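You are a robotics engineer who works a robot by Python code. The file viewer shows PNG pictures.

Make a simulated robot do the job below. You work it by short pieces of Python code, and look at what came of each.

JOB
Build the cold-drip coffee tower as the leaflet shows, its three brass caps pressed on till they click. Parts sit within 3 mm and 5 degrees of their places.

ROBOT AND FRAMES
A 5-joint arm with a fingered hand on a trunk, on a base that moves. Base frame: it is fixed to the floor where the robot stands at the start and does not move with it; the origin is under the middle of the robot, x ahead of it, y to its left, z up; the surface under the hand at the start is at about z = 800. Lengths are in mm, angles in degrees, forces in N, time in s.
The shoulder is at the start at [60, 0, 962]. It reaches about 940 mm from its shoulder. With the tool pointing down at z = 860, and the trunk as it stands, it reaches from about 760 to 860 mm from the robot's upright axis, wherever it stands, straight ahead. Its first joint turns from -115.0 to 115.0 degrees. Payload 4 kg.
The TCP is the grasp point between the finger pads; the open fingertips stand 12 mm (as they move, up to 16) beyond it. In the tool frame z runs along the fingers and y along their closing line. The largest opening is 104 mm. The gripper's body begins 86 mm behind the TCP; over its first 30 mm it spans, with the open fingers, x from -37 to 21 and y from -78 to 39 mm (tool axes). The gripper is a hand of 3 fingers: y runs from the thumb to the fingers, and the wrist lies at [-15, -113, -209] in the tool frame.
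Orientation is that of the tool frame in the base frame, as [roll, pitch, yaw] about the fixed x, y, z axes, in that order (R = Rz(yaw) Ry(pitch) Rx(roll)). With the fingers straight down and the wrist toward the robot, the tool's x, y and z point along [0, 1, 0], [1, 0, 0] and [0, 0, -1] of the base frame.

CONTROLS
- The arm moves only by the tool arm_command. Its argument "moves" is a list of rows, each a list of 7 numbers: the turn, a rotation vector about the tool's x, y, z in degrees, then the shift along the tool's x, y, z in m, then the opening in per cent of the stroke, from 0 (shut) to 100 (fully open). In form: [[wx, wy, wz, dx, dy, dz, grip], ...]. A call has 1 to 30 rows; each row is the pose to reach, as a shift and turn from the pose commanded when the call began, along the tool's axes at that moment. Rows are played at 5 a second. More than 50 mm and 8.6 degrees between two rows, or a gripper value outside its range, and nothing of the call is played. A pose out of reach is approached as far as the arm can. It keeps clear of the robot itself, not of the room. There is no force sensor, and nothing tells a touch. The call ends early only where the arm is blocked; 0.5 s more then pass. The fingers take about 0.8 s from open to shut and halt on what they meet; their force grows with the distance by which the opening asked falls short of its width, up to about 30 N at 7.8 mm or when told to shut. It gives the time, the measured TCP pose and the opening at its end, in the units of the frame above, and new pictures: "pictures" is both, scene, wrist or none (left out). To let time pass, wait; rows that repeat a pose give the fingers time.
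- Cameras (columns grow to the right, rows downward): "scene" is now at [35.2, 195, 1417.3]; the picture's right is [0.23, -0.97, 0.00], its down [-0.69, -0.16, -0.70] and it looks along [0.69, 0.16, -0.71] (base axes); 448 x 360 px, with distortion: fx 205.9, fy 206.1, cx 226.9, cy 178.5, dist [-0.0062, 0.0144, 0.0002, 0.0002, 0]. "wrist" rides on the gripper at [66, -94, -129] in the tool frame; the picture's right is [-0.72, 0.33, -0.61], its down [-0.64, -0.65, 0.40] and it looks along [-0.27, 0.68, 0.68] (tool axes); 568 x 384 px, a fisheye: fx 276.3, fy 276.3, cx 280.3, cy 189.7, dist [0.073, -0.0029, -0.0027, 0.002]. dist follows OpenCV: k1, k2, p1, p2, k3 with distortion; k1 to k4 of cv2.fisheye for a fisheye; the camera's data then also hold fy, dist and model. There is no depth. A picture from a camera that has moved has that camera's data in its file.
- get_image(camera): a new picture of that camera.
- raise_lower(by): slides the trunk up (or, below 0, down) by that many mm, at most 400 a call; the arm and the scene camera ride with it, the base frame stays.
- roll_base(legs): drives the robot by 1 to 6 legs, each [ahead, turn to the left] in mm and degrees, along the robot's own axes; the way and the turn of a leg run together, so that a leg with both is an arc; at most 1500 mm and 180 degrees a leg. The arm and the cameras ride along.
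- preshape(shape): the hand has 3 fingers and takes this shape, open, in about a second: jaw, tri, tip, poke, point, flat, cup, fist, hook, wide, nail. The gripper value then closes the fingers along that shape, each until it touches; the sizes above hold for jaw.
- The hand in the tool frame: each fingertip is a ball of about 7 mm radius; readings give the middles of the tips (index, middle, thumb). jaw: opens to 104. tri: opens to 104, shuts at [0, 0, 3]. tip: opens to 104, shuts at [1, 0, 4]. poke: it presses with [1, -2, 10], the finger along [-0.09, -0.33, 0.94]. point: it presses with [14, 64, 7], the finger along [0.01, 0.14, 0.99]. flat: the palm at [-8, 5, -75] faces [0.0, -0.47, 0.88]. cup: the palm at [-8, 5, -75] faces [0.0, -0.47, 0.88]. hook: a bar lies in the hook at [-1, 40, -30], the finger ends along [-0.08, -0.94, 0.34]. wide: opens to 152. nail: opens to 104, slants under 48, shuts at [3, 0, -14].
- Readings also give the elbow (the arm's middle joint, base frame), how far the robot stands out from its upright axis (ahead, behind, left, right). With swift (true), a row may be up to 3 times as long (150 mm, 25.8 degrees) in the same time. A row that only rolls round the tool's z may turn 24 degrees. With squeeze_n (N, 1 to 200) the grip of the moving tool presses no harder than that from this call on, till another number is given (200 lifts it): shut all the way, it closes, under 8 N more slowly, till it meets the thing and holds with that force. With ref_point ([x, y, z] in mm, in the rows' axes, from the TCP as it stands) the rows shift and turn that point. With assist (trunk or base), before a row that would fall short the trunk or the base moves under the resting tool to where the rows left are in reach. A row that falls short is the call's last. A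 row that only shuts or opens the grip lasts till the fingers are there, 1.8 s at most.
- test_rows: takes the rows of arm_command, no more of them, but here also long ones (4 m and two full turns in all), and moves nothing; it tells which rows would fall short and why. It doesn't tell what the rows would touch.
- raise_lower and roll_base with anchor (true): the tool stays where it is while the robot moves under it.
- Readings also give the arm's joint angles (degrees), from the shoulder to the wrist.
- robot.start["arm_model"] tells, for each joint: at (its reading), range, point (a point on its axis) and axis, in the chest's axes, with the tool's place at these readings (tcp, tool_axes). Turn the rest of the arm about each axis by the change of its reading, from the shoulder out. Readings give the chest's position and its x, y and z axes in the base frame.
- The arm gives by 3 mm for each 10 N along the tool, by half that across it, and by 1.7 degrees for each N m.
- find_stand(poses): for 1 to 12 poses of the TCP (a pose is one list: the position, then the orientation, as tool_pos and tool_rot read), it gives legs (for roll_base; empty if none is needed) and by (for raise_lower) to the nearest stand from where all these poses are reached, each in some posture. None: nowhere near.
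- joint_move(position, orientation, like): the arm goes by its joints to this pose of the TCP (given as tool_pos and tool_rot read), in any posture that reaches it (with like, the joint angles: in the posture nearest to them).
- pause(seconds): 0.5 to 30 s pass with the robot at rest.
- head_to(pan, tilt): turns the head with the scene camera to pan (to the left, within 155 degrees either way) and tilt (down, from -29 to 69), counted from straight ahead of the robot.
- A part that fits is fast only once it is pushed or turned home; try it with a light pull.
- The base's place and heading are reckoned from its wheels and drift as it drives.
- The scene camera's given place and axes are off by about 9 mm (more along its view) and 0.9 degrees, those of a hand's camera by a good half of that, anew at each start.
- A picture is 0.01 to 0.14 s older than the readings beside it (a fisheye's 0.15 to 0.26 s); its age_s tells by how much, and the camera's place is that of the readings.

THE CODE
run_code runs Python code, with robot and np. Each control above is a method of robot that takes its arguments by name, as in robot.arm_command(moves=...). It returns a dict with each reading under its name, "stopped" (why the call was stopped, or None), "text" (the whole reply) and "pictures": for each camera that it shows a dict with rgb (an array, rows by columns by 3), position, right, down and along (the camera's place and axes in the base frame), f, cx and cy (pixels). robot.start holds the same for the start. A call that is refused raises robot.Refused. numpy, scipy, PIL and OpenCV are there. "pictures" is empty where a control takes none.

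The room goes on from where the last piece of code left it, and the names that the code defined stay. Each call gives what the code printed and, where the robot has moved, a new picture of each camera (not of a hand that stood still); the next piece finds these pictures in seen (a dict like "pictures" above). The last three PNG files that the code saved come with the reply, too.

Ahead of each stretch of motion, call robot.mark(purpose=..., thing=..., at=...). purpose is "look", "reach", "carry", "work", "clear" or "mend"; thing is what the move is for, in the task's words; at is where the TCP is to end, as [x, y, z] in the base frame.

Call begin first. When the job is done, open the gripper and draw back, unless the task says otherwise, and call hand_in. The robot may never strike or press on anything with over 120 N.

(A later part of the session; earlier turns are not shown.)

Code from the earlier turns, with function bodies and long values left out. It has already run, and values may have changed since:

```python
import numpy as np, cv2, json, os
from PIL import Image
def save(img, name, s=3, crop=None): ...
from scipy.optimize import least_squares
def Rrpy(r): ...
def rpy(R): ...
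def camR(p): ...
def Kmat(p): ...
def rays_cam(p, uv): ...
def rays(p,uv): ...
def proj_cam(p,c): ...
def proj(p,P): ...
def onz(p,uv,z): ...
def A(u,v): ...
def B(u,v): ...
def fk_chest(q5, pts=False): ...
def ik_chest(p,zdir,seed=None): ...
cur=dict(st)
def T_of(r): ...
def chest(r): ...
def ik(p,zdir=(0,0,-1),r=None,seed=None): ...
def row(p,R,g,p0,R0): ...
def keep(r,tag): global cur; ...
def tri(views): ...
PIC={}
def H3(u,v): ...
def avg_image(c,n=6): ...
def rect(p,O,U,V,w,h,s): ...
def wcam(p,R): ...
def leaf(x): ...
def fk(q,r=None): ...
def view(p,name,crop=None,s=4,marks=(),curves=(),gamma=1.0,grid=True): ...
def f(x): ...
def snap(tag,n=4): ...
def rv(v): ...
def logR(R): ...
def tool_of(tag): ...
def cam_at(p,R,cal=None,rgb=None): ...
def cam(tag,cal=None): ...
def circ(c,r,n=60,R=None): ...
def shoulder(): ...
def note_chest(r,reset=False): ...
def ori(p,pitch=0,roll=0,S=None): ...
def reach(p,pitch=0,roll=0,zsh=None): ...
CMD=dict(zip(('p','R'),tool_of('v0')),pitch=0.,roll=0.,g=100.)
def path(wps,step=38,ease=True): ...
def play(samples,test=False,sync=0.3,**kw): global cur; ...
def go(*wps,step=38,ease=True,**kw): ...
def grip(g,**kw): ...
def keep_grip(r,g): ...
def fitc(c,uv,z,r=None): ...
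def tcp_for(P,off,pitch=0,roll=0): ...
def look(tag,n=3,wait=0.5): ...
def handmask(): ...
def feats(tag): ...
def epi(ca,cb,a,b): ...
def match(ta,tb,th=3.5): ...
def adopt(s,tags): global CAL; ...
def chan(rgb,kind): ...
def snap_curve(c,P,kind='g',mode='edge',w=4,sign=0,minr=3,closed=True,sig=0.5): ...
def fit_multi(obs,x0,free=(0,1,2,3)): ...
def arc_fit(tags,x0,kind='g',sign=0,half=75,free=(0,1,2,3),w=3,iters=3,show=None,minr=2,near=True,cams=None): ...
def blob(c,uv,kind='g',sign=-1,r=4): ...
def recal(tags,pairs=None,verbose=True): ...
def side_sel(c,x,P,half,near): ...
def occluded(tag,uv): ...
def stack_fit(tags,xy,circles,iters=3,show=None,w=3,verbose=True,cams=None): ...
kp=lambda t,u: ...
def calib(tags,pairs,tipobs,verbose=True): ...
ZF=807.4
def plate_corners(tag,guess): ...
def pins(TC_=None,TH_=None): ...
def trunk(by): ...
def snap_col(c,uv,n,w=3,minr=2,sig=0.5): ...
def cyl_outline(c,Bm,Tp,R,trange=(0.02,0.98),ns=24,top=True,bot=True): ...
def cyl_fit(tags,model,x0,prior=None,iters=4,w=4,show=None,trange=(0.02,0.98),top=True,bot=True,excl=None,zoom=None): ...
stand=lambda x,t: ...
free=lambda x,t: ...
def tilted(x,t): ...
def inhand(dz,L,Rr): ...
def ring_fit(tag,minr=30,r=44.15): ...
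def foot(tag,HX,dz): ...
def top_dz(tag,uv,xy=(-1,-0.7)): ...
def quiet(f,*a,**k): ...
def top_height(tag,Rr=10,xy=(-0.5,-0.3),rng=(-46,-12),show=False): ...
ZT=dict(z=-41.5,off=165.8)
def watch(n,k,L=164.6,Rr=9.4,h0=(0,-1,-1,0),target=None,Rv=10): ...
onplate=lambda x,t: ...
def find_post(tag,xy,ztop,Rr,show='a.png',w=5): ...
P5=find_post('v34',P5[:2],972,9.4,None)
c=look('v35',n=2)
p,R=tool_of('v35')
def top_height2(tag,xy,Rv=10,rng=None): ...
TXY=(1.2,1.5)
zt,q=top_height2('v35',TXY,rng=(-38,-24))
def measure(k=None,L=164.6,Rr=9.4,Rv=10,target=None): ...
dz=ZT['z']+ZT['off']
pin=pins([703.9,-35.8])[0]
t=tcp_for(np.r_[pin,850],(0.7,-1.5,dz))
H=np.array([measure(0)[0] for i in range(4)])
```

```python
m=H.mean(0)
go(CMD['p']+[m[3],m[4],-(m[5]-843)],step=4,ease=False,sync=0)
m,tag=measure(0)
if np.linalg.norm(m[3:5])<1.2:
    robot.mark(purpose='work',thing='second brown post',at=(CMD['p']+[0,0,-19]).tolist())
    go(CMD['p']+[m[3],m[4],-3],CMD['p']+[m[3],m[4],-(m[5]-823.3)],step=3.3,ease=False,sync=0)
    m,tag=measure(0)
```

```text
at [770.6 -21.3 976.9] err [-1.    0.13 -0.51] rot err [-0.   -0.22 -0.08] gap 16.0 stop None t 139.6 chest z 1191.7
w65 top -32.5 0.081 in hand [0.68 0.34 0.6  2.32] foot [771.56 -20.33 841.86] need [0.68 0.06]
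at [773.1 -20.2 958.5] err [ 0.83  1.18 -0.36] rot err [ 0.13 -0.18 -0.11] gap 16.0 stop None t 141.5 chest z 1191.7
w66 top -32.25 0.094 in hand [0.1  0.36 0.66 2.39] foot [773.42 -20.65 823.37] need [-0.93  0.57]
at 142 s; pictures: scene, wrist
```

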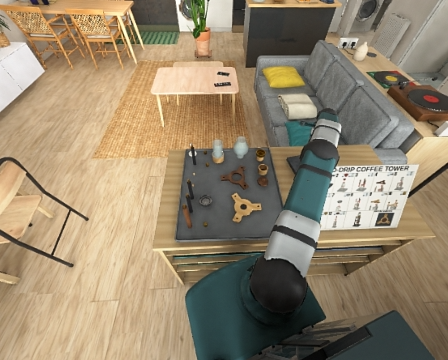

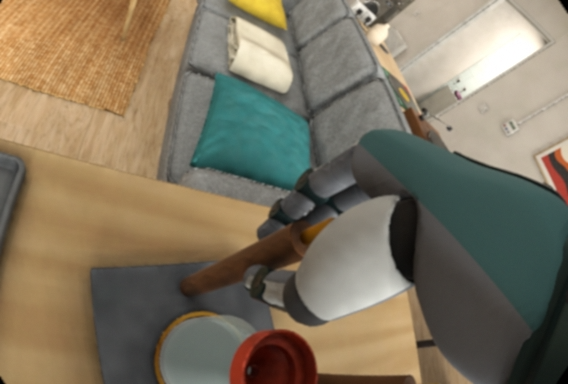

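```python
p=CMD['p'].copy()
robot.mark(purpose='clear',thing='second brown post',at=(p+[0,0,90]).tolist())
grip(42,squeeze_n=200)
go(p+[0,0,90],step=32,sync=0.1)
c=look('v36',n=2,wait=0)
t=tcp_for((372,590,937),(1.2,-0.5,3.5))
wp=[dict(p=(700,120,1065)),dict(p=(450,520,1060)),dict(p=t+[0,0,85],g=44)]
play(path(wp+[dict(p=t)],44),test=True)
robot.mark(purpose='reach',thing='third brown post',at=t.tolist())
go(*wp,step=44,sync=0.15)
c=look('v37',n=3)
P1=find_post('v37',(372,590),972,9.4,w=8)
```

```text
gap 43.5 tips [[5.8, 29.1, 4.3], [-10.7, 27.7, 4.4], [-0.3, -30.0, 2.7]] pos [773.1, -20.3, 958.9] [179.8, -0.2, 62.2] None
at [ 772.   -17.9 1048.7] err [-0.27  3.48 -0.16] rot err [ 0.17 -0.32 -0.11] gap 43.5 stop None t 144.7 chest z 1191.7
every row is in reach
fingertips at the last pose, as now bent (base frame): [[392.0, 612.0, 937.0], [402.0, 598.0, 937.0], [349.0, 572.0, 938.0]]
at [ 374.7  587.9 1024.2] err [ 1.58 -1.44 -1.3 ] rot err [-0.1  -0.2  -0.09] gap 45.4 stop None t 149.0 chest z 1191.7
fit [371.42 589.42 972.22] rms 0.47 [24, 24, 20, 6, 6]
at 150 s; pictures: scene, wrist, a.png
```

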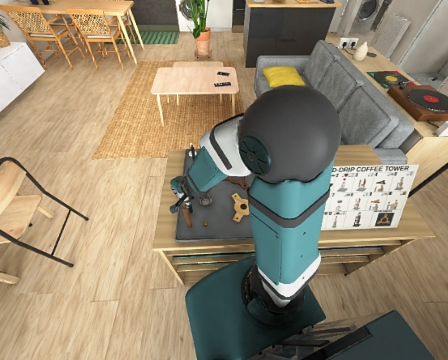

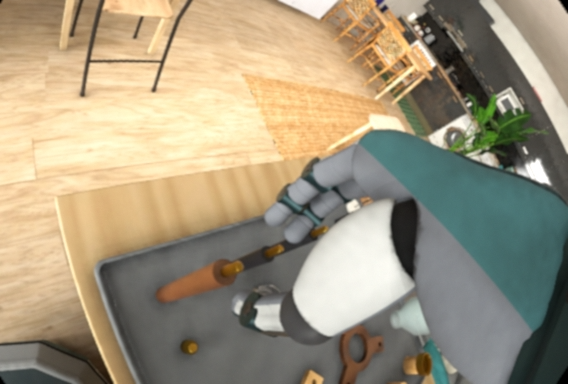

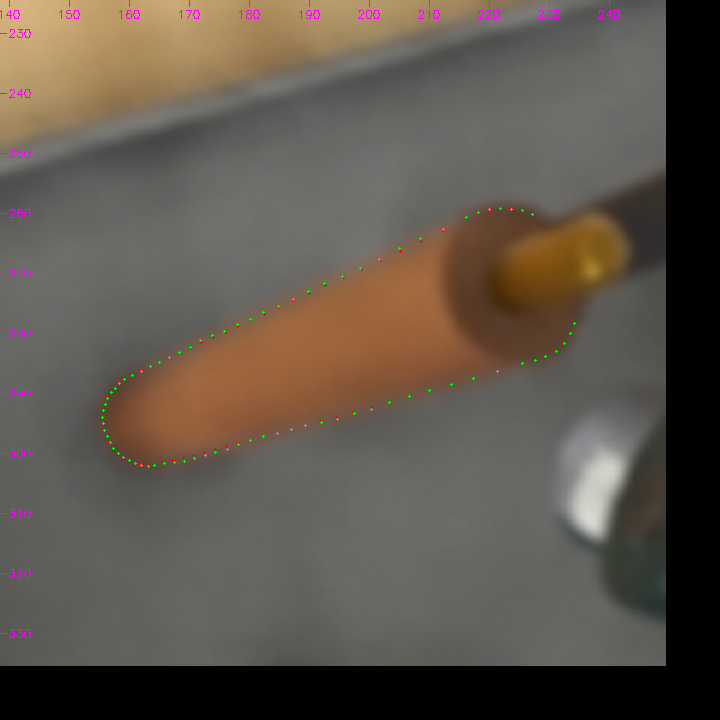

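```python
t=tcp_for((P1[0]+0.5,P1[1],937),(1.0,-0.5,3.5))
go(t,step=26,sync=0.15)
c=look('v38',n=3); p,R=tool_of('v38'); P1=find_post('v38',P1[:2],972,9.4,None); e=R.T@(np.r_[P1[:2],937]-p); print('post in tool',e)
if abs(e[0]-1.0)>0.9 or abs(e[1]+0.5)>2:
    go(CMD['p']+R@np.array([e[0]-1.0,e[1]+0.5,0]),ease=False,sync=0)
    c=look('v38',n=3); p,R=tool_of('v38'); P1=find_post('v38',P1[:2],972,9.4,None); e=R.T@(np.r_[P1[:2],937]-p); print('post in tool',e)
grip(12,squeeze_n=7)
c=look('v39',n=2); p,R=tool_of('v39'); print(cur['fingertips'],cur['finger_gap'])
dz=p[2]-ZF
h=cyl_fit(['v39'],inhand(dz,164.6,9.4),np.array([1,-1,0,0.]),prior=np.array([10,10,2.5,2.5]),top=False,trange=(0.02,0.85),w=4)
view(c,'a.png',(165,205,345,305),6,gamma=0.7)
```

```text
at [373.  589.2 940.9] err [0.08 0.28 0.4 ] rot err [-0.08 -0.06  0.24] gap 45.5 stop None t 151.2 chest z 1191.7
fit [370.87 589.8  972.  ] rms 0.53 [23, 22, 20, 0, 0]
post in tool [ 1.87 -1.53  4.79]
gap 16.6 tips [[6.5, 14.1, 4.0], [-11.4, 12.7, 4.0], [1.5, -17.1, 2.7]] pos [373.3, 589.2, 941.0] [180.0, 0.1, 127.3] None
[[6.1, 13.0, 4.1], [-11.0, 10.4, 2.8], [0.0, -16.3, 2.0]] 16.5
fit [ 1.72 -2.15  2.72 -1.87] rms 0.42 [14, 21, 20]
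at 153 s; pictures: scene, wrist, a.png
```

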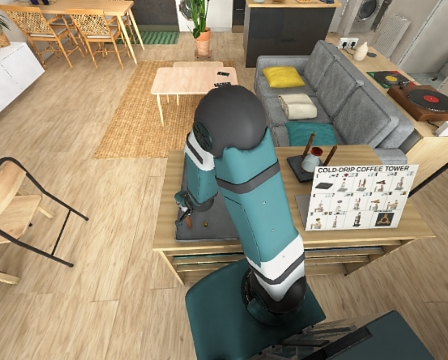

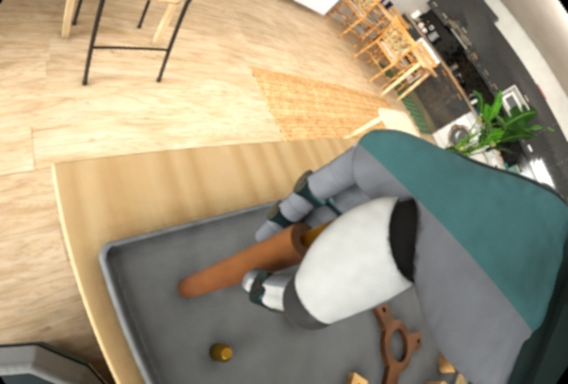

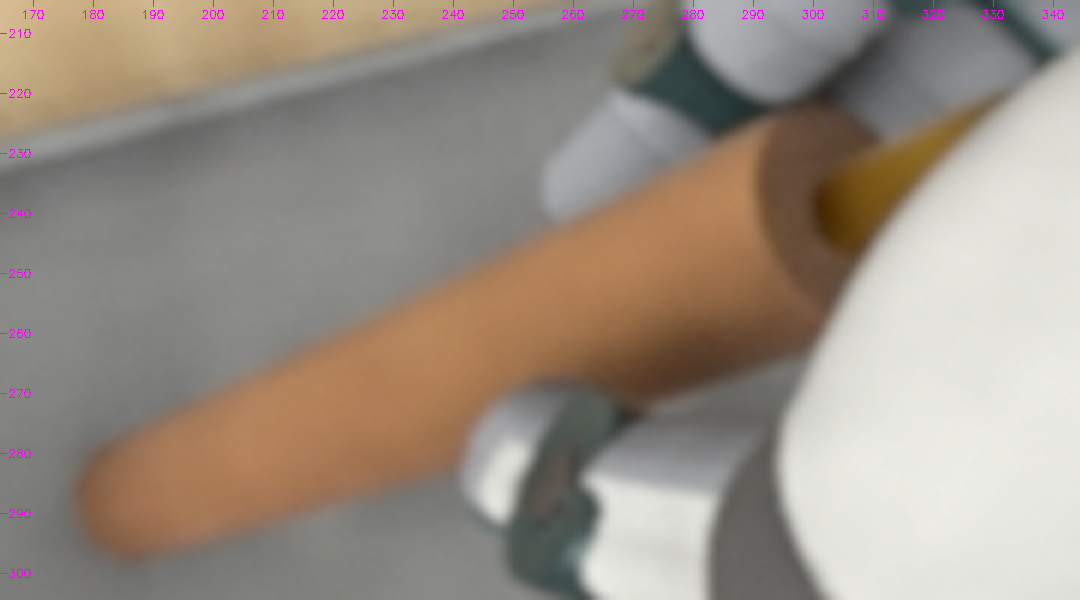

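```python
TXY=(2.0,-1.2)
zt,q=top_height2('v39',TXY,rng=(-38,-26)); ZT.update(z=zt,off=dz-zt); print(zt,q,ZT)
pin=pins([703.9,-35.8])[1]; t=tcp_for(np.r_[pin,846],(1.5,-1.5,dz))
robot.mark(purpose='carry',thing='third brown post',at=(t+[0,0,-22]).tolist())
go(CMD['p']+[0,0,40],step=16,sync=0.1)
m,tag=measure()
assert abs(m[2]-dz)<5
go((450,470,1030),(630,170,1030),t+[0,0,30],t,step=36,sync=0.15)
H=np.array([measure(1)[0] for i in range(2)]); print(cur['fingertips'],cur['finger_gap'])
```

```text
-35.75 0.087 {'z': np.float64(-35.75), 'off': np.float64(170.04252993299463)}
at [373.2 590.  980.3] err [ 0.27  1.04 -0.26] rot err [ 0.   -0.    0.24] gap 14.8 stop None t 154.6 chest z 1191.7
w71 top -35.75 in hand [ 1.68 -3.62  2.55 -1.33] gap 14.8
at [656.5  12.9 979.3] err [-0.81 -0.99 -0.99] rot err [ 0.27  0.07 -0.23] gap 14.3 stop None t 159.8 chest z 1191.7
w72 top -34.5 0.097 in hand [-0.33 -5.88  1.53 -0.4 ] foot [650.61  16.35 844.28] need [ 5.55 -0.31]
w73 top -34.5 0.089 in hand [-0.23 -5.76  1.59 -0.64] foot [650.81  16.37 844.33] need [ 5.41 -0.36]
[[5.8, 13.2, 4.6], [-10.7, 9.8, 3.6], [0.0, -16.3, 2.0]] 14.3
at 161 s; pictures: scene, wrist
```

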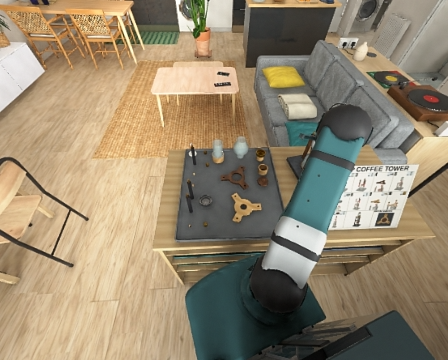

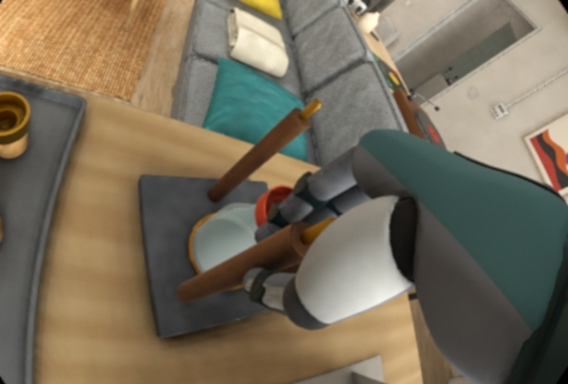

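```python
m=H.mean(0)
go(CMD['p']+[m[3],m[4],-(m[5]-843)],step=3,ease=False,sync=0)
m,tag=measure(1)
if np.linalg.norm(m[3:5])<1.5:
    robot.mark(purpose='work',thing='third brown post',at=(CMD['p']+[0,0,-19]).tolist())
    go(CMD['p']+[0.8*m[3],0.8*m[4],-2],CMD['p']+[0.8*m[3],0.8*m[4],-(m[5]-823.3)],step=3.3,ease=False,sync=0)
    m,tag=measure(1)
```

```text
at [662.   13.6 978.6] err [-0.67  0.19 -0.24] rot err [-0.09  0.05  0.09] gap 13.6 stop None t 161.7 chest z 1191.7
w74 top -34.75 0.051 in hand [ 6.28 -3.25  0.78 -1.93] foot [661.73  21.1  843.48] need [-5.3  -4.49]
at 162 s; pictures: scene, wrist
```

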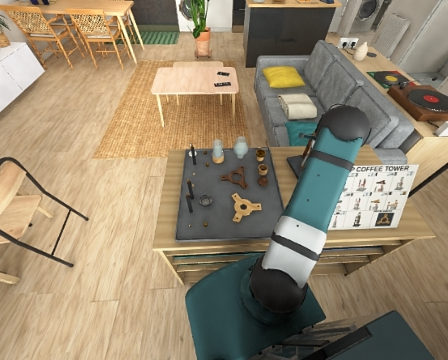

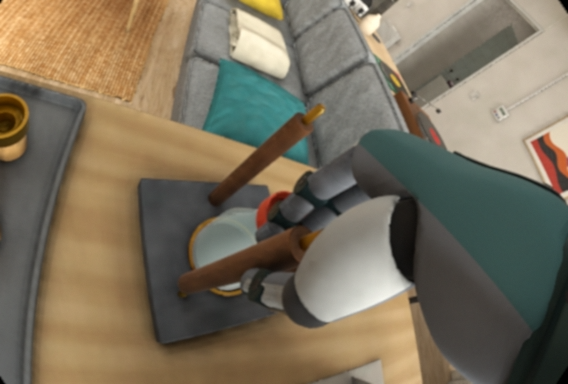

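```python
H=[]
for i in range(4):
    H.append(measure(1)[0]); print('   ',cur['fingertips'],cur['finger_gap'])
H=np.array(H); print(H.mean(0),H.std(0))
view(cam(f'w{len(PIC)-1}'),'a.png',(165,205,345,305),6,gamma=0.7)
```

```text
w75 top -34.0 0.063 in hand [ 0.9  -3.05  1.4  -0.98] foot [659.26  16.32 842.68] need [-2.85  0.33]
    [[6.6, 11.8, 4.2], [-10.7, 9.8, 3.6], [-0.2, -17.3, 3.2]] 13.0
w76 top -34.75 0.042 in hand [ 0.55 -3.07  0.82 -1.19] foot [659.08  15.97 843.43] need [-2.65  0.64]
    [[5.5, 13.2, 4.5], [-10.9, 10.7, 3.3], [-0.2, -17.3, 3.2]] 12.0
w77 top -34.0 0.047 in hand [ 0.95 -3.07  0.35 -0.82] foot [659.27  16.31 842.73] need [-2.93  0.31]
    [[5.8, 11.9, 3.7], [-10.9, 11.3, 2.5], [0.2, -18.2, 3.2]] 13.3
w78 top -34.25 0.055 in hand [ 0.78 -2.94  0.55 -0.98] foot [659.31  16.16 842.93] need [-2.9  0.5]
    [[6.3, 13.3, 4.9], [-11.0, 10.2, 3.6], [-0.3, -17.4, 2.4]] 12.1
[  0.79  -3.03 135.79  -2.83   0.45 842.94] [0.15 0.06 0.31 0.11 0.13 0.3 ]
at 164 s; pictures: scene, wrist, a.png
```

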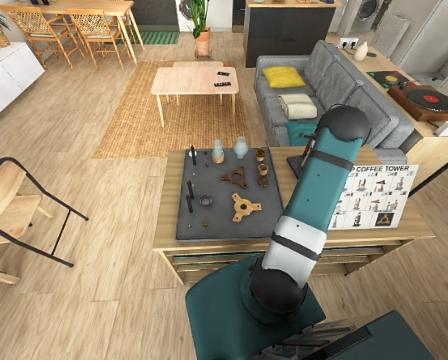

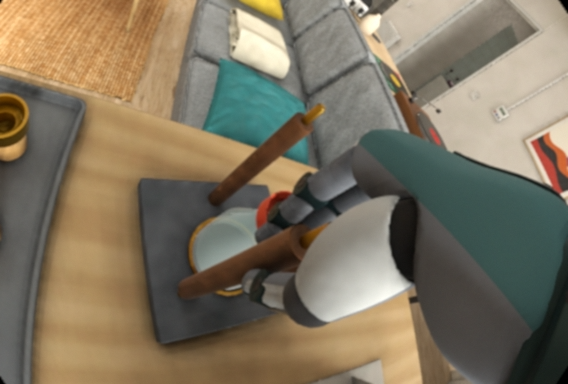

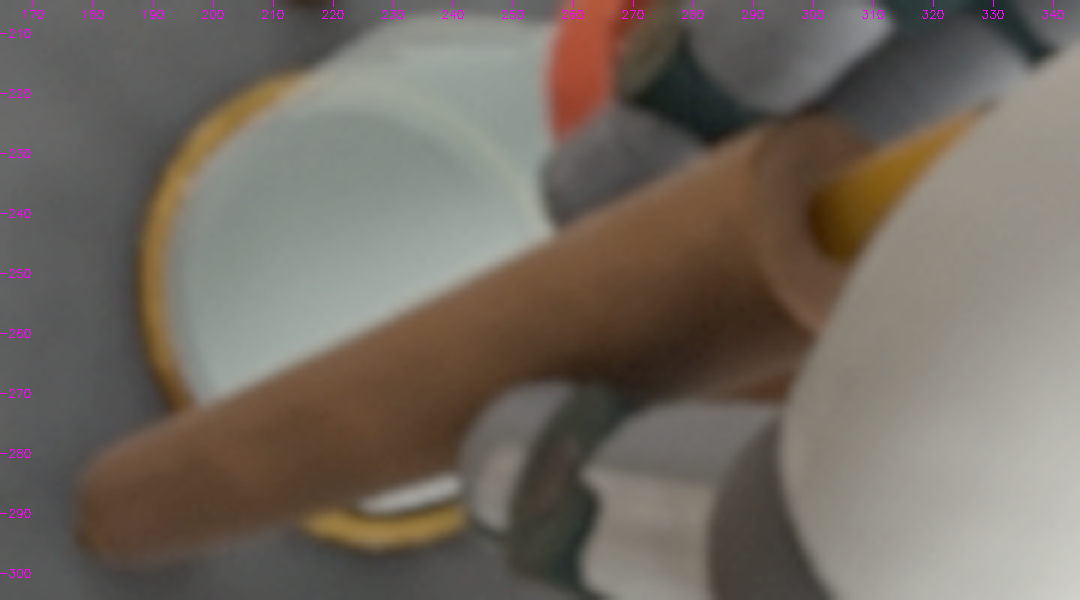

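```python
m=H.mean(0)
go(CMD['p']+[m[3],m[4],-0.5],step=1.5,ease=False,sync=0)
m,tag=measure(1)
if np.linalg.norm(m[3:5])<1.5:
    robot.mark(purpose='work',thing='third brown post',at=(CMD['p']+[0,0,-19]).tolist())
    go(CMD['p']+[0.8*m[3],0.8*m[4],-2],CMD['p']+[0.8*m[3],0.8*m[4],-(m[5]-823.3)],step=3.3,ease=False,sync=0)
    ZT['z']-=2; m,tag=measure(1)
    view(cam(tag),'a.png',(165,205,345,305),6,gamma=0.7)
```

```text
at [658.9  14.3 978.4] err [-0.93  0.45  0.06] rot err [-0.09  0.05  0.17] gap 14.7 stop None t 165.1 chest z 1191.7
w79 top -34.5 0.082 in hand [-0.96 -5.22  1.19 -0.76] foot [654.04  15.91 843.52] need [2.52 0.32]
at 166 s; pictures: scene, wrist
```

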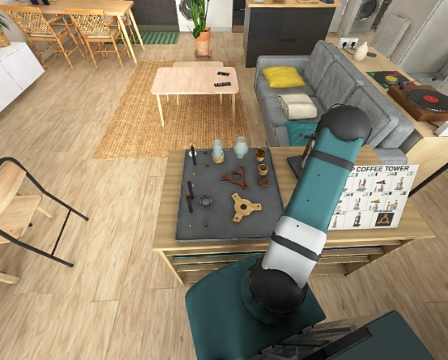

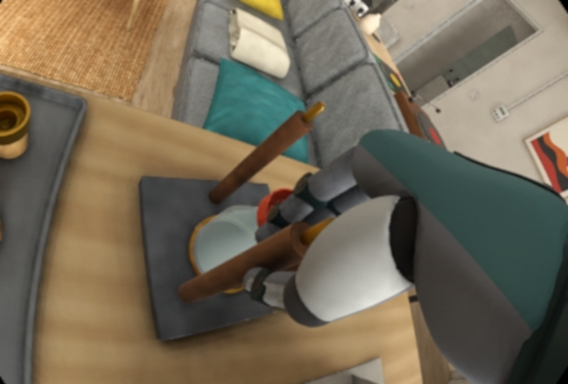

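```python
robot.mark(purpose='work',thing='third brown post',at=(CMD['p']+[2,0,-20]).tolist())
t=CMD['p']+[1.9,0.2,0]
go(t+[0,0,-1.5],t+[0,0,-10],step=2,ease=False,sync=0)
ZT['z']-=2; m,tag=measure(1); print(cur['fingertips'])
view(cam(tag),'a.png',(165,205,345,305),6,gamma=0.7)
```

```text
at [659.8  14.6 969.3] err [-1.93  0.55  0.96] rot err [-0.14 -0.04  0.08] gap 12.4 stop None t 167.3 chest z 1191.7
w80 top -40.25 0.052 in hand [ 5.08 -3.64 -0.68 -2.24] foot [658.61  19.78 839.47] need [-3.11 -4.  ]
[[6.6, 12.8, 3.7], [-11.4, 11.1, 4.5], [0.0, -16.5, 3.9]]
at 168 s; pictures: scene, wrist, a.png
```

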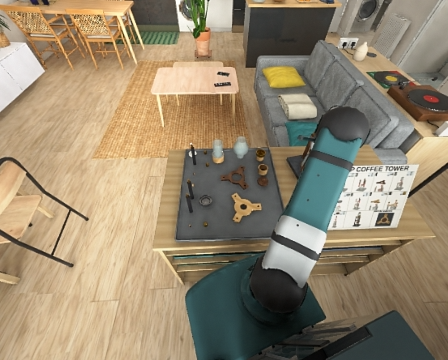

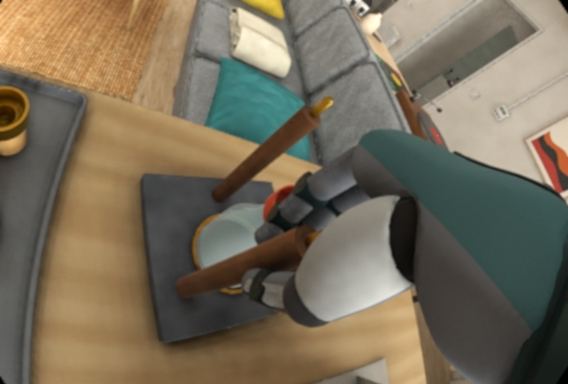

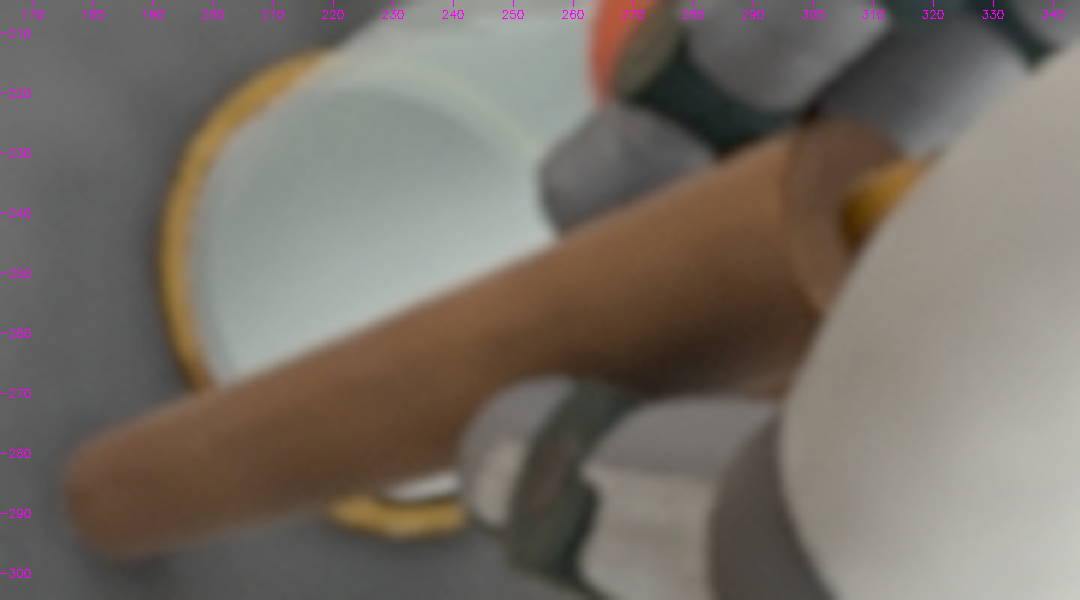

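```python
robot.mark(purpose='mend',thing='third brown post',at=(CMD['p']+[0,0,5]).tolist())
TXY=(0.3,-1.5)
go(CMD['p']+[0,0,6],step=2,ease=False,sync=0,squeeze_n=4)
H=[]
for i in range(5):
    H.append(measure(1)[0]); print('   ',cur['fingertips'],cur['finger_gap'])
H=np.array(H); print(H.mean(0),H.std(0))
```

```text
at [662.9  14.4 973.6] err [ 1.17  0.35 -0.74] rot err [-0.09  0.05  0.08] gap 12.9 stop None t 168.9 chest z 1191.7
w81 top -38.25 0.091 in hand [ 3.74 -8.29 -0.68 -1.25] foot [656.37  20.81 842.17] need [ 0.44 -4.93]
    [[6.1, 13.4, 4.0], [-11.4, 11.1, 4.5], [0.2, -17.1, 3.0]] 13.8
w82 top -37.5 0.074 in hand [-1.49 -2.73  0.21 -0.5 ] foot [658.64  13.52 841.43] need [-1.8   2.31]
    [[6.6, 12.5, 4.9], [-11.4, 11.1, 4.5], [0.2, -17.1, 3.0]] 11.8
w83 top -36.0 0.071 in hand [ 0.44 -5.74 -0.48 -1.01] foot [657.02  16.68 839.93] need [-0.13 -0.81]
    [[6.8, 12.1, 4.7], [-11.4, 11.1, 4.5], [0.2, -17.7, 3.2]] 11.2
w84 top -37.5 0.08 in hand [ 3.11 -5.55 -1.22 -1.16] foot [658.44  18.87 841.42] need [-1.58 -3.05]
    [[5.8, 13.1, 3.5], [-10.9, 12.5, 3.9], [0.2, -17.7, 3.2]] 11.7
w85 top -37.5 0.041 in hand [ 4.6  -1.7  -1.89 -2.48] foot [662.52  18.28 841.42] need [-5.59 -2.47]
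    [[5.8, 13.1, 3.5], [-11.4, 11.2, 4.3], [0.2, -17.7, 3.2]] 11.2
[  2.08  -4.8  132.69  -1.73  -1.79 841.28] [2.26 2.34 0.73 2.11 2.44 0.73]
at 171 s; pictures: scene, wrist
```

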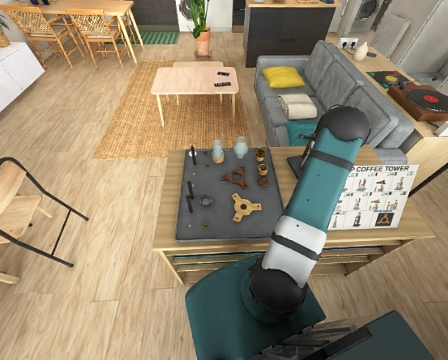

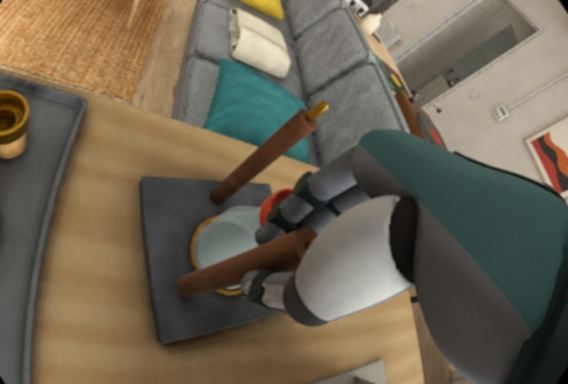

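```python
TXY=(-0.5,-1.3)
robot.mark(purpose='work',thing='third brown post',at=(CMD['p']+[-1.7,-1.8,-18]).tolist())
t=CMD['p']+[-1.7,-1.6,0]
go(t,t+[0,0,-7],step=0.9,ease=False,sync=0,squeeze_n=7)
H=[]
for i in range(2):
    H.append(measure(1)[0]); print('   ',cur['fingertips'],cur['finger_gap'])
view(cam(f'w{len(PIC)-1}'),'a.png',(165,205,345,305),6,gamma=0.7)
```

```text
at [659.4  12.  968.6] err [-0.63 -0.45  1.26] rot err [0.05 0.09 0.07] gap 11.2 stop None t 174.0 chest z 1191.7
w86 top -38.75 0.064 in hand [ 4.7  -1.74 -2.41 -1.98] foot [660.1   17.34 837.04] need [-3.39 -1.  ]
    [[5.8, 13.1, 3.5], [-11.4, 11.2, 4.3], [0.2, -17.7, 3.2]] 11.2
w87 top -38.75 0.07 in hand [ 4.57 -1.53 -2.4  -2.  ] foot [660.17  17.12 837.04] need [-3.47 -0.83]
    [[5.8, 13.1, 3.5], [-11.4, 11.2, 4.3], [0.2, -17.7, 3.2]] 11.2
at 175 s; pictures: scene, wrist, a.png
```

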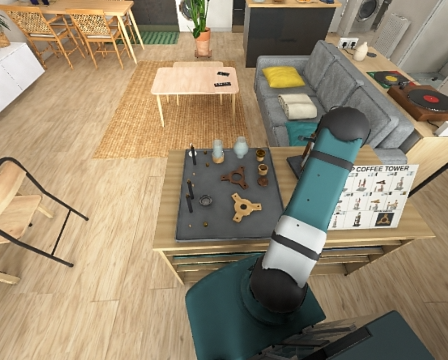

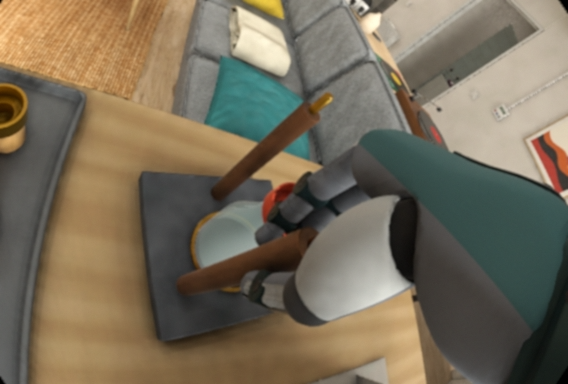

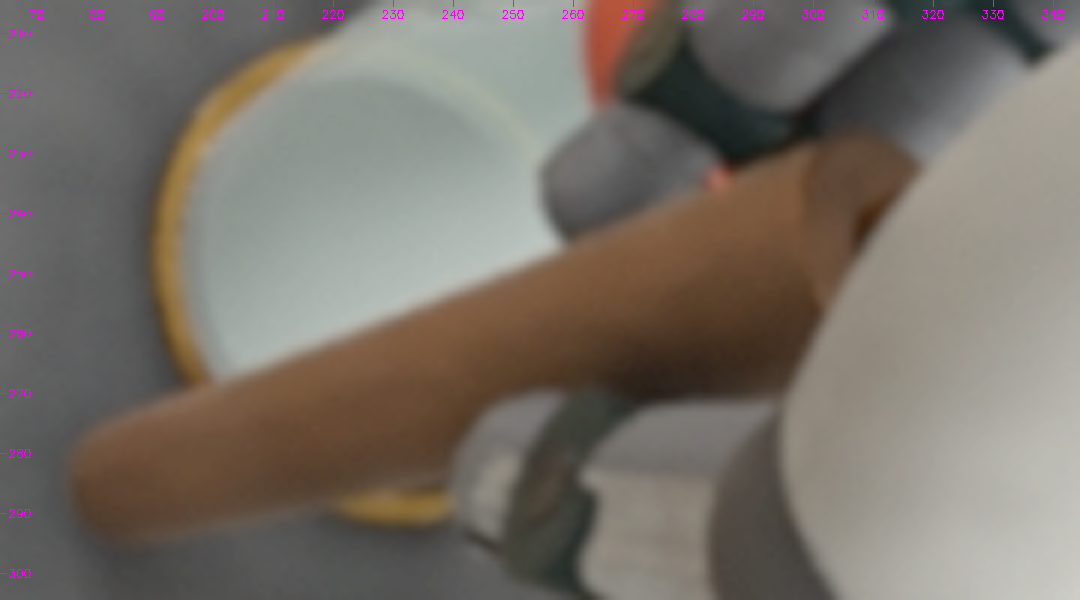

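```python
TXY=(-2,-1.8)
go(CMD['p']+[-6.5,-1.7,-0.3],step=0.9,ease=False,sync=0)
m,tag=measure(1); print('   ',cur['fingertips'],cur['finger_gap'])
view(cam(tag),'a.png',(165,205,345,305),6,gamma=0.7)
```

```text
at [653.1  12.3 966. ] err [-0.43  1.55 -1.04] rot err [-0.   -0.   -0.13] gap 11.2 stop None t 176.9 chest z 1191.7
w88 top -43.5 0.118 in hand [ 6.24 -0.71 -3.84 -2.17] foot [654.95  17.19 840.17] need [ 1.32 -0.75]
    [[5.8, 13.1, 3.5], [-11.4, 11.2, 4.3], [0.2, -17.7, 3.2]] 11.2
at 177 s; pictures: scene, wrist, a.png
```

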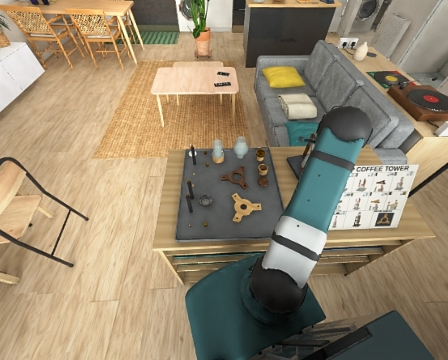

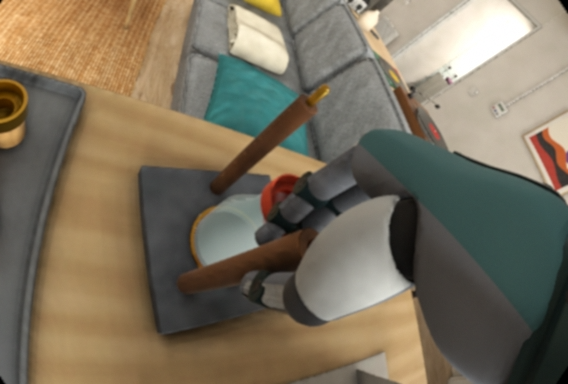

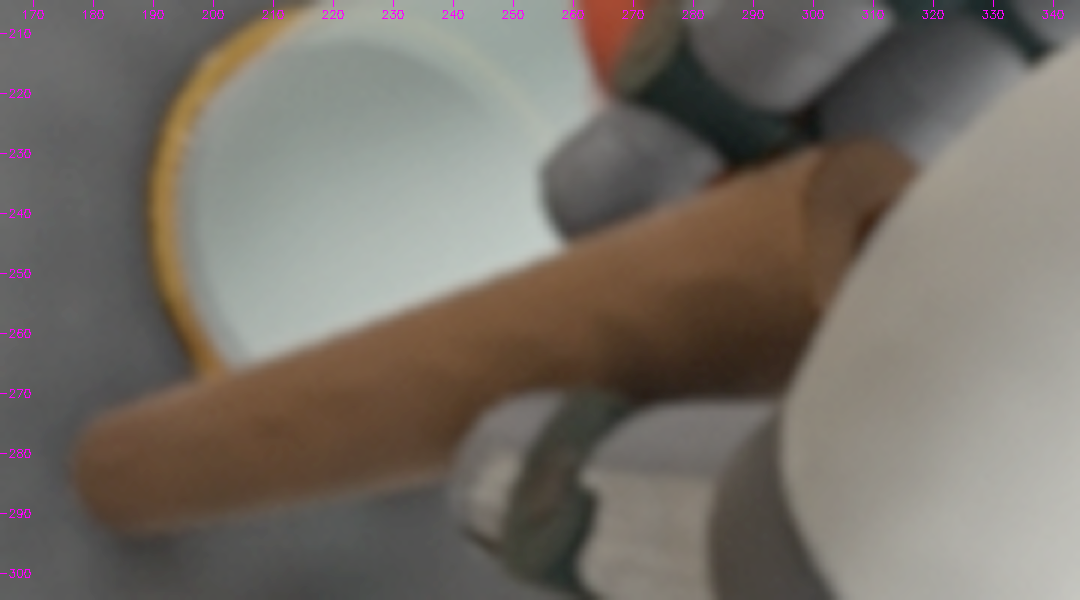

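```python
p,R=tool_of(tag); ZT['z']=-38.75
d=R@np.array([5.0,1.0,0])
go(CMD['p']+[0.3*d[0],0.3*d[1],-4],CMD['p']+[d[0],d[1],-12.3],step=2.2,ease=False,sync=0)
tag='v40'; c=look(tag,n=2); p,R=tool_of(tag); rc,u=ring_fit(tag)
print([top_height(tag,10,xy=TXY,rng=r_) for r_ in ((-42,-33),(-52,-42))])
h=cyl_fit([tag],inhand(p[2]-824,164.6,9.4),np.r_[0,-1,TXY],prior=np.array([10,10,1.5,1.5]),top=False,trange=(0.02,0.85),w=6); print(foot(tag,h,p[2]-824),pins(rc)[1])
view(c,'a.png',(165,205,345,305),6,gamma=0.7)
```

```text
at [656.7  15.  954.7] err [-0.2   0.42 -0.04] rot err [ 0.17 -0.1  -0.25] gap 11.2 stop None t 179.1 chest z 1191.7
ring [703.4  -34.86] 0.17 25
[(np.float64(-35.75), np.float64(0.077)), (np.float64(-44.0), np.float64(0.13))]
fit [ 2.29  0.62 -2.71 -1.86] rms 0.78 [12, 19, 20]
[657.7   16.89 824.01] [656.24  16.87]
at 180 s; pictures: scene, wrist, a.png
```

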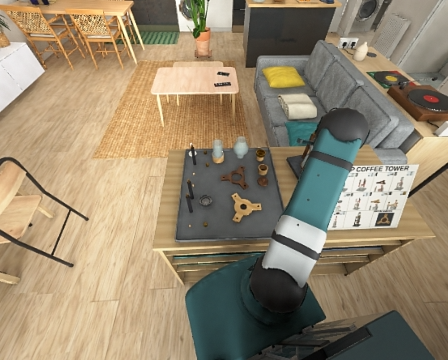

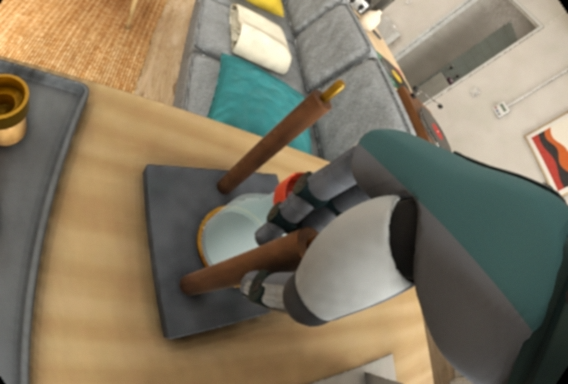

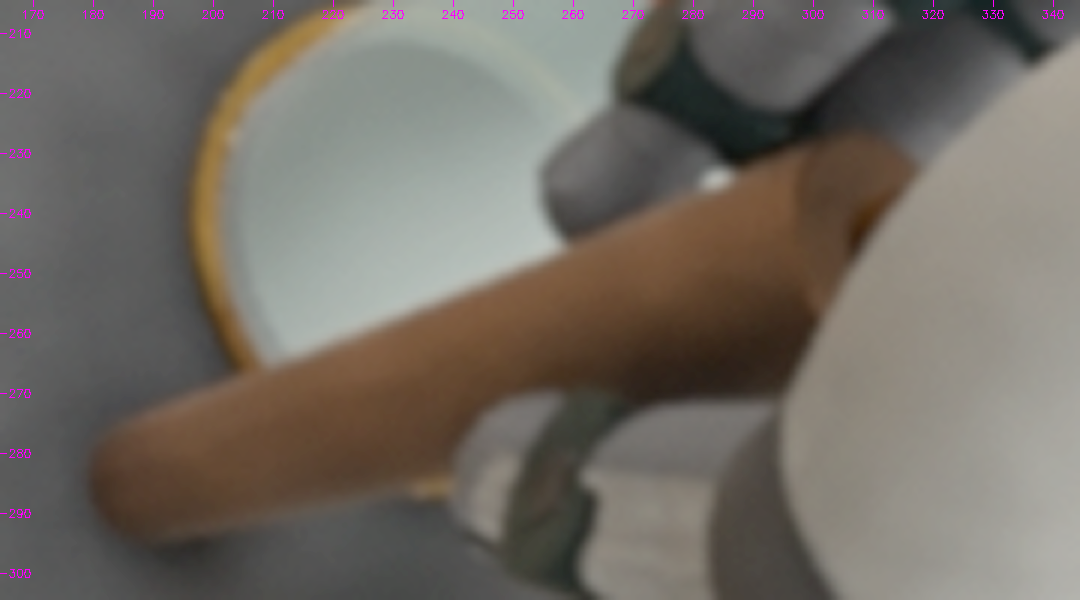

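```python
p=CMD['p'].copy()
robot.mark(purpose='clear',thing='third brown post',at=(p+[0,0,110]).tolist())
grip(32,squeeze_n=200)
go(p+[0,0,75],dict(p=p+[0,0,120],g=55),step=32,sync=0.1)
c=look('v41',n=3); rc,u=ring_fit('v41')
cv=[]
for q in pins(rc): cv.append(proj(c,np.vstack([circ(np.r_[q,988.5],10,24),circ(np.r_[q,824],10,24),circ(np.r_[q,1009],3.5,12)])))
view(c,'a.png',(130,150,350,370),5,gamma=0.8,curves=cv)
view(cam('v10'),'b.png',(0,170,140,375),5,gamma=0.8)
```

```text
gap 32.2 tips [[6.0, 23.3, 4.4], [-10.2, 23.7, 4.4], [0.5, -24.5, 2.5]] pos [656.5, 15.0, 954.7] [-180.0, -0.2, 60.2] None
at [ 655.6   15.5 1075.8] err [-1.3   0.92  1.06] rot err [ 0.17 -0.1  -0.25] gap 55.3 stop None t 182.7 chest z 1191.7
ring [704.01 -35.16] 0.23 39
at 183 s; pictures: scene, wrist, a.png, b.png
```

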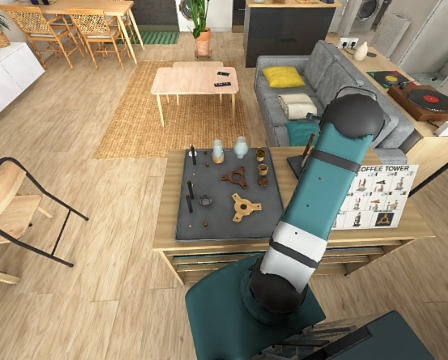

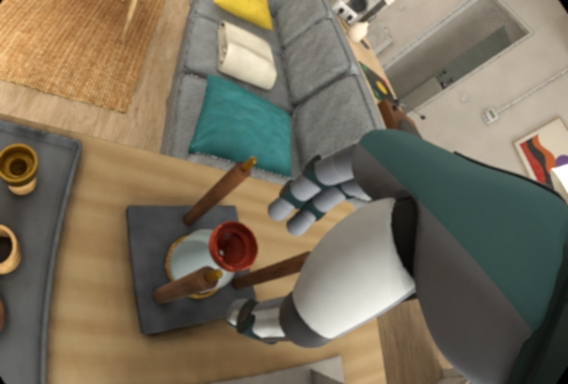

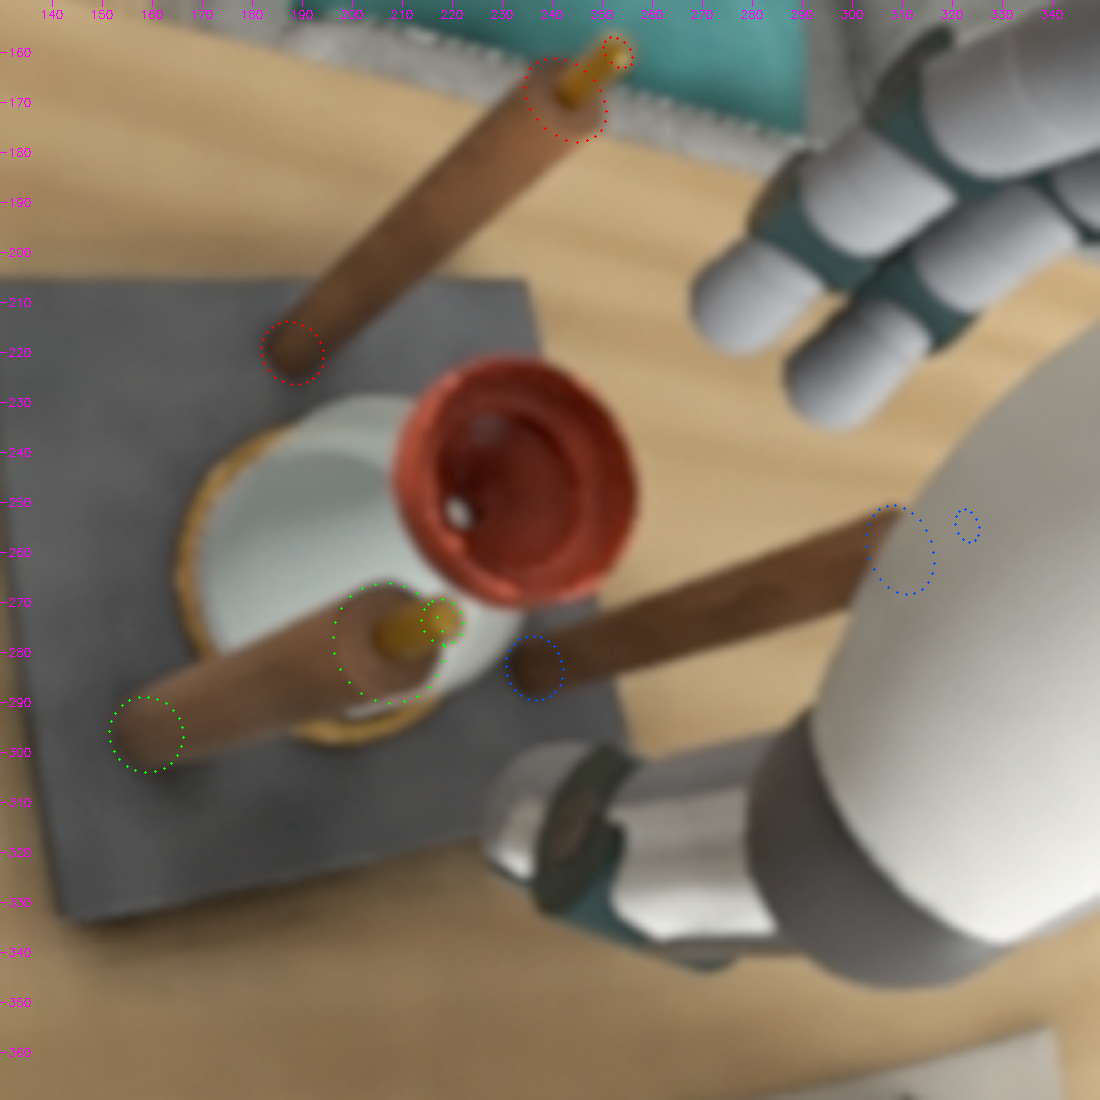

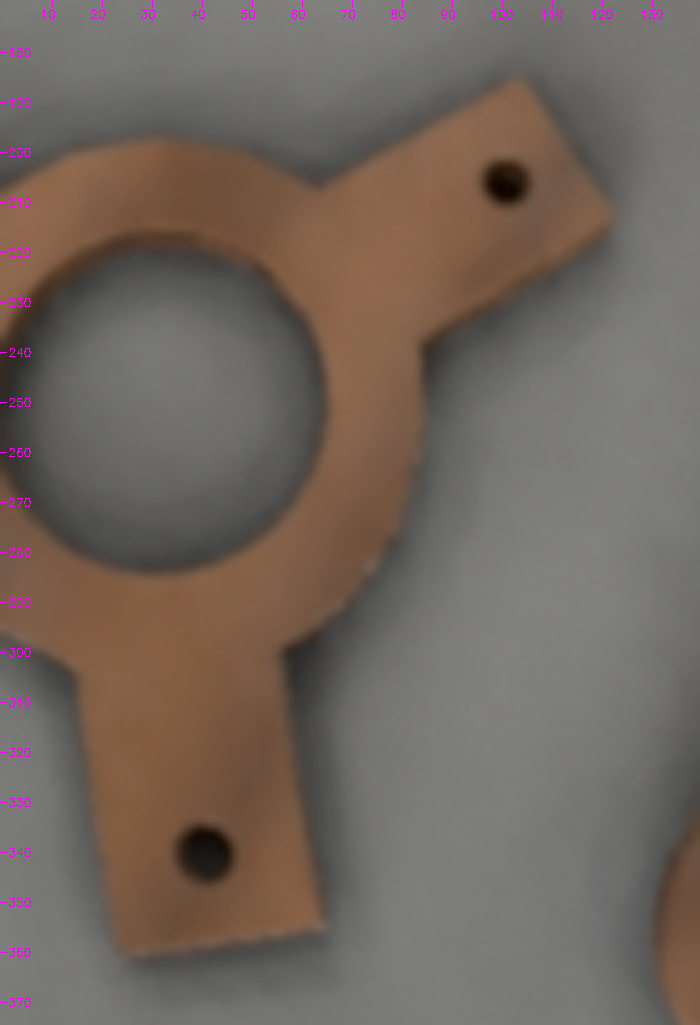

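```python
def shelf_parts(x,n=10):
    "outline pieces of a shelf's top face in its own frame; x: half width, arm length, ring radius, bore"
    w,La,Ro,Ri=x; parts=[]; a0=np.arcsin(w/Ro); s0=np.sqrt(Ro*Ro-w*w)
    for k in range(3):
        Rk=rv([0,0,120*k]); s=np.linspace(s0+3,La-2,n); t=np.linspace(-w+2,w-2,n); th=np.linspace(a0+0.08,2*np.pi/3-a0-0.08,n); ti=np.linspace(0,2*np.pi/3,n,endpoint=False)
        for P,N in [(np.c_[s,0*s-w],np.tile([0,-1.],(n,1))),(np.c_[0*t+La,t],np.tile([1.,0],(n,1))),(np.c_[s,0*s+w],np.tile([0,1.],(n,1))),(Ro*np.c_[np.cos(th),np.sin(th)],np.c_[np.cos(th),np.sin(th)]),(Ri*np.c_[np.cos(ti),np.sin(ti)],-np.c_[np.cos(ti),np.sin(ti)])]:
            parts.append((np.c_[P,np.zeros(n)]@Rk.T,np.c_[N,np.zeros(n)]@Rk.T))
    return parts
def shelf_holes(r=70): return np.array([rv([0,0,120*k])@[r,0,0] for k in range(3)])
def shelf_fit(tags,model,x0,prior,iters=4,w=4,show=None,holes=True,hole_r=5,excl=None,hole_kind=('g',-1)):
    "model(x,tag)->(centre of top face,R,dims,thickness,hole circle radius)"
    x0=np.array(x0,float); x=x0.copy(); cams={t:cam(t) for t in tags}
    def curves(x):
        out=[]
        for t in tags:
            C,R,dims,th,hr=model(x,t); c=cams[t]
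            for P,N in shelf_parts(dims):
                P=C+P@R.T; N=N@R.T; facing=np.sum((c['position']-P)*N,1).mean()>0
                out.append((t,proj(c,P-(th*R[:,2] if facing else 0))))
        return out
    for it in range(iters):
        obs=[];hobs=[]
        for t,uv in curves(x):
            tt=np.gradient(uv,axis=0); n=np.c_[tt[:,1],-tt[:,0]]; n/=np.linalg.norm(n,axis=1,keepdims=True)
            inside=(uv[:,0]>4)&(uv[:,0]<563)&(uv[:,1]>4)&(uv[:,1]<379)
            if not inside.any(): obs.append((uv,n,inside)); continue
            u,ok=snap_col(cams[t],uv,n,w if it==0 else 2,minr=3); ok&=inside&~occluded(t,u)
            if excl: ok&=~excl(t,u)
            obs.append((u,n,ok))
        if holes:
            for t in tags:
                C,R,dims,th,hr=model(x,t)
                for k,P in enumerate(C+shelf_holes(hr)@R.T):
                    uv=proj(cams[t],P)[0]
                    if 10<uv[0]<558 and 10<uv[1]<374 and not occluded(t,uv[None])[0] and (holes is True or k in holes):
                        rp=int(np.ceil(hole_r*290/np.linalg.norm(P-cams[t]['position'])))+2; hobs.append((t,k,blob(cams[t],uv,*hole_kind,r=rp)))
        def f(x):
            r=np.concatenate([np.sum((uv-u)*n,1)[ok] for (t,uv),(u,n,ok) in zip(curves(x),obs)])/0.5
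            hr_=[]
            for t,k,u in hobs:
                C,R,dims,th,hr=model(x,t); hr_+=list((proj(cams[t],C+R@shelf_holes(hr)[k])[0]-u)/0.4)
            r=np.r_[r,hr_]; r=r/np.sqrt(1+r*r/3)
            return np.r_[r,(x-x0)/prior]
        s=least_squares(f,x); x=s.x
    print('shelf',x,'rms',np.sqrt(np.mean(s.fun**2)).round(2),'n',sum(o[2].sum() for o in obs),'holes',len(hobs)); shelf_fit.sd=np.sqrt(np.diag(np.linalg.inv(s.jac.T@s.jac)))
    if show:
        ims=[]
        for t in tags[:2] if len(tags)>1 else tags:
            C,R,dims,th,hr=model(x,t)
            al=np.vstack([uv for tt,uv in curves(x) if tt==t]+[proj(cams[t],circ(P,4.5,16,R)) for P in C+shelf_holes(hr)@R.T]); pts=np.vstack([o[0][o[2]] for (tt,_),o in zip(curves(x),obs) if tt==t])
            lo=np.clip(al.min(0)-8,0,None); hi=np.minimum(al.max(0)+8,[568,384]); sc=max(2,int(880/max(hi-lo)))
            a=view(cams[t],None,(*lo,*hi),sc,curves=[al,pts],gamma=0.8); b=np.zeros((900,900,3),np.uint8); b[:min(900,a.shape[0]),:min(900,a.shape[1])]=a[:900,:900]; ims.append(b)
        Image.fromarray(np.hstack(ims)).save(show)
    return x
c10=cam('v10'); hs=onz(c10,[(101,206),(40.5,340.3)],821); print(hs,np.linalg.norm(hs[0]-hs[1]))
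print(onz(c10,[(104,185),(123,212),(23,360.5),(65,355.5)],821), fitc(c10,[(32,215.5),(65,250),(30,284.3),(55,274),(5,232)],821), fitc(c10,[(32,197),(84.5,252),(76,281),(10,202)],821))
lying=lambda x,t:(np.r_[x[:3]],rv([0,0,x[3]]),x[4:8],x[8],x[9])
SD=shelf_fit(['v10','v11','v5','v13','v0','v3'],lying,[641,366,821,-27,17,85,45,28,10,70],np.array([10,10,10,10,3,5,5,5,5,3]),show='a.png',w=6)
```

```text
[[704.42 333.85 821.  ]
 [584.94 327.78 821.  ]] 119.63674292240053
[[723.34 341.78 821.  ]
 [709.78 314.26 821.  ]
 [565.56 334.03 821.  ]
 [582.26 306.82 821.  ]] [643.21 364.7   26.89] [642.56 365.32  43.52]
shelf [643.46 366.37 816.91 -27.03  16.24  84.14  43.92  27.18   6.35  70.25] rms 0.81 n 411 holes 8
at 183 s; pictures: a.png
```

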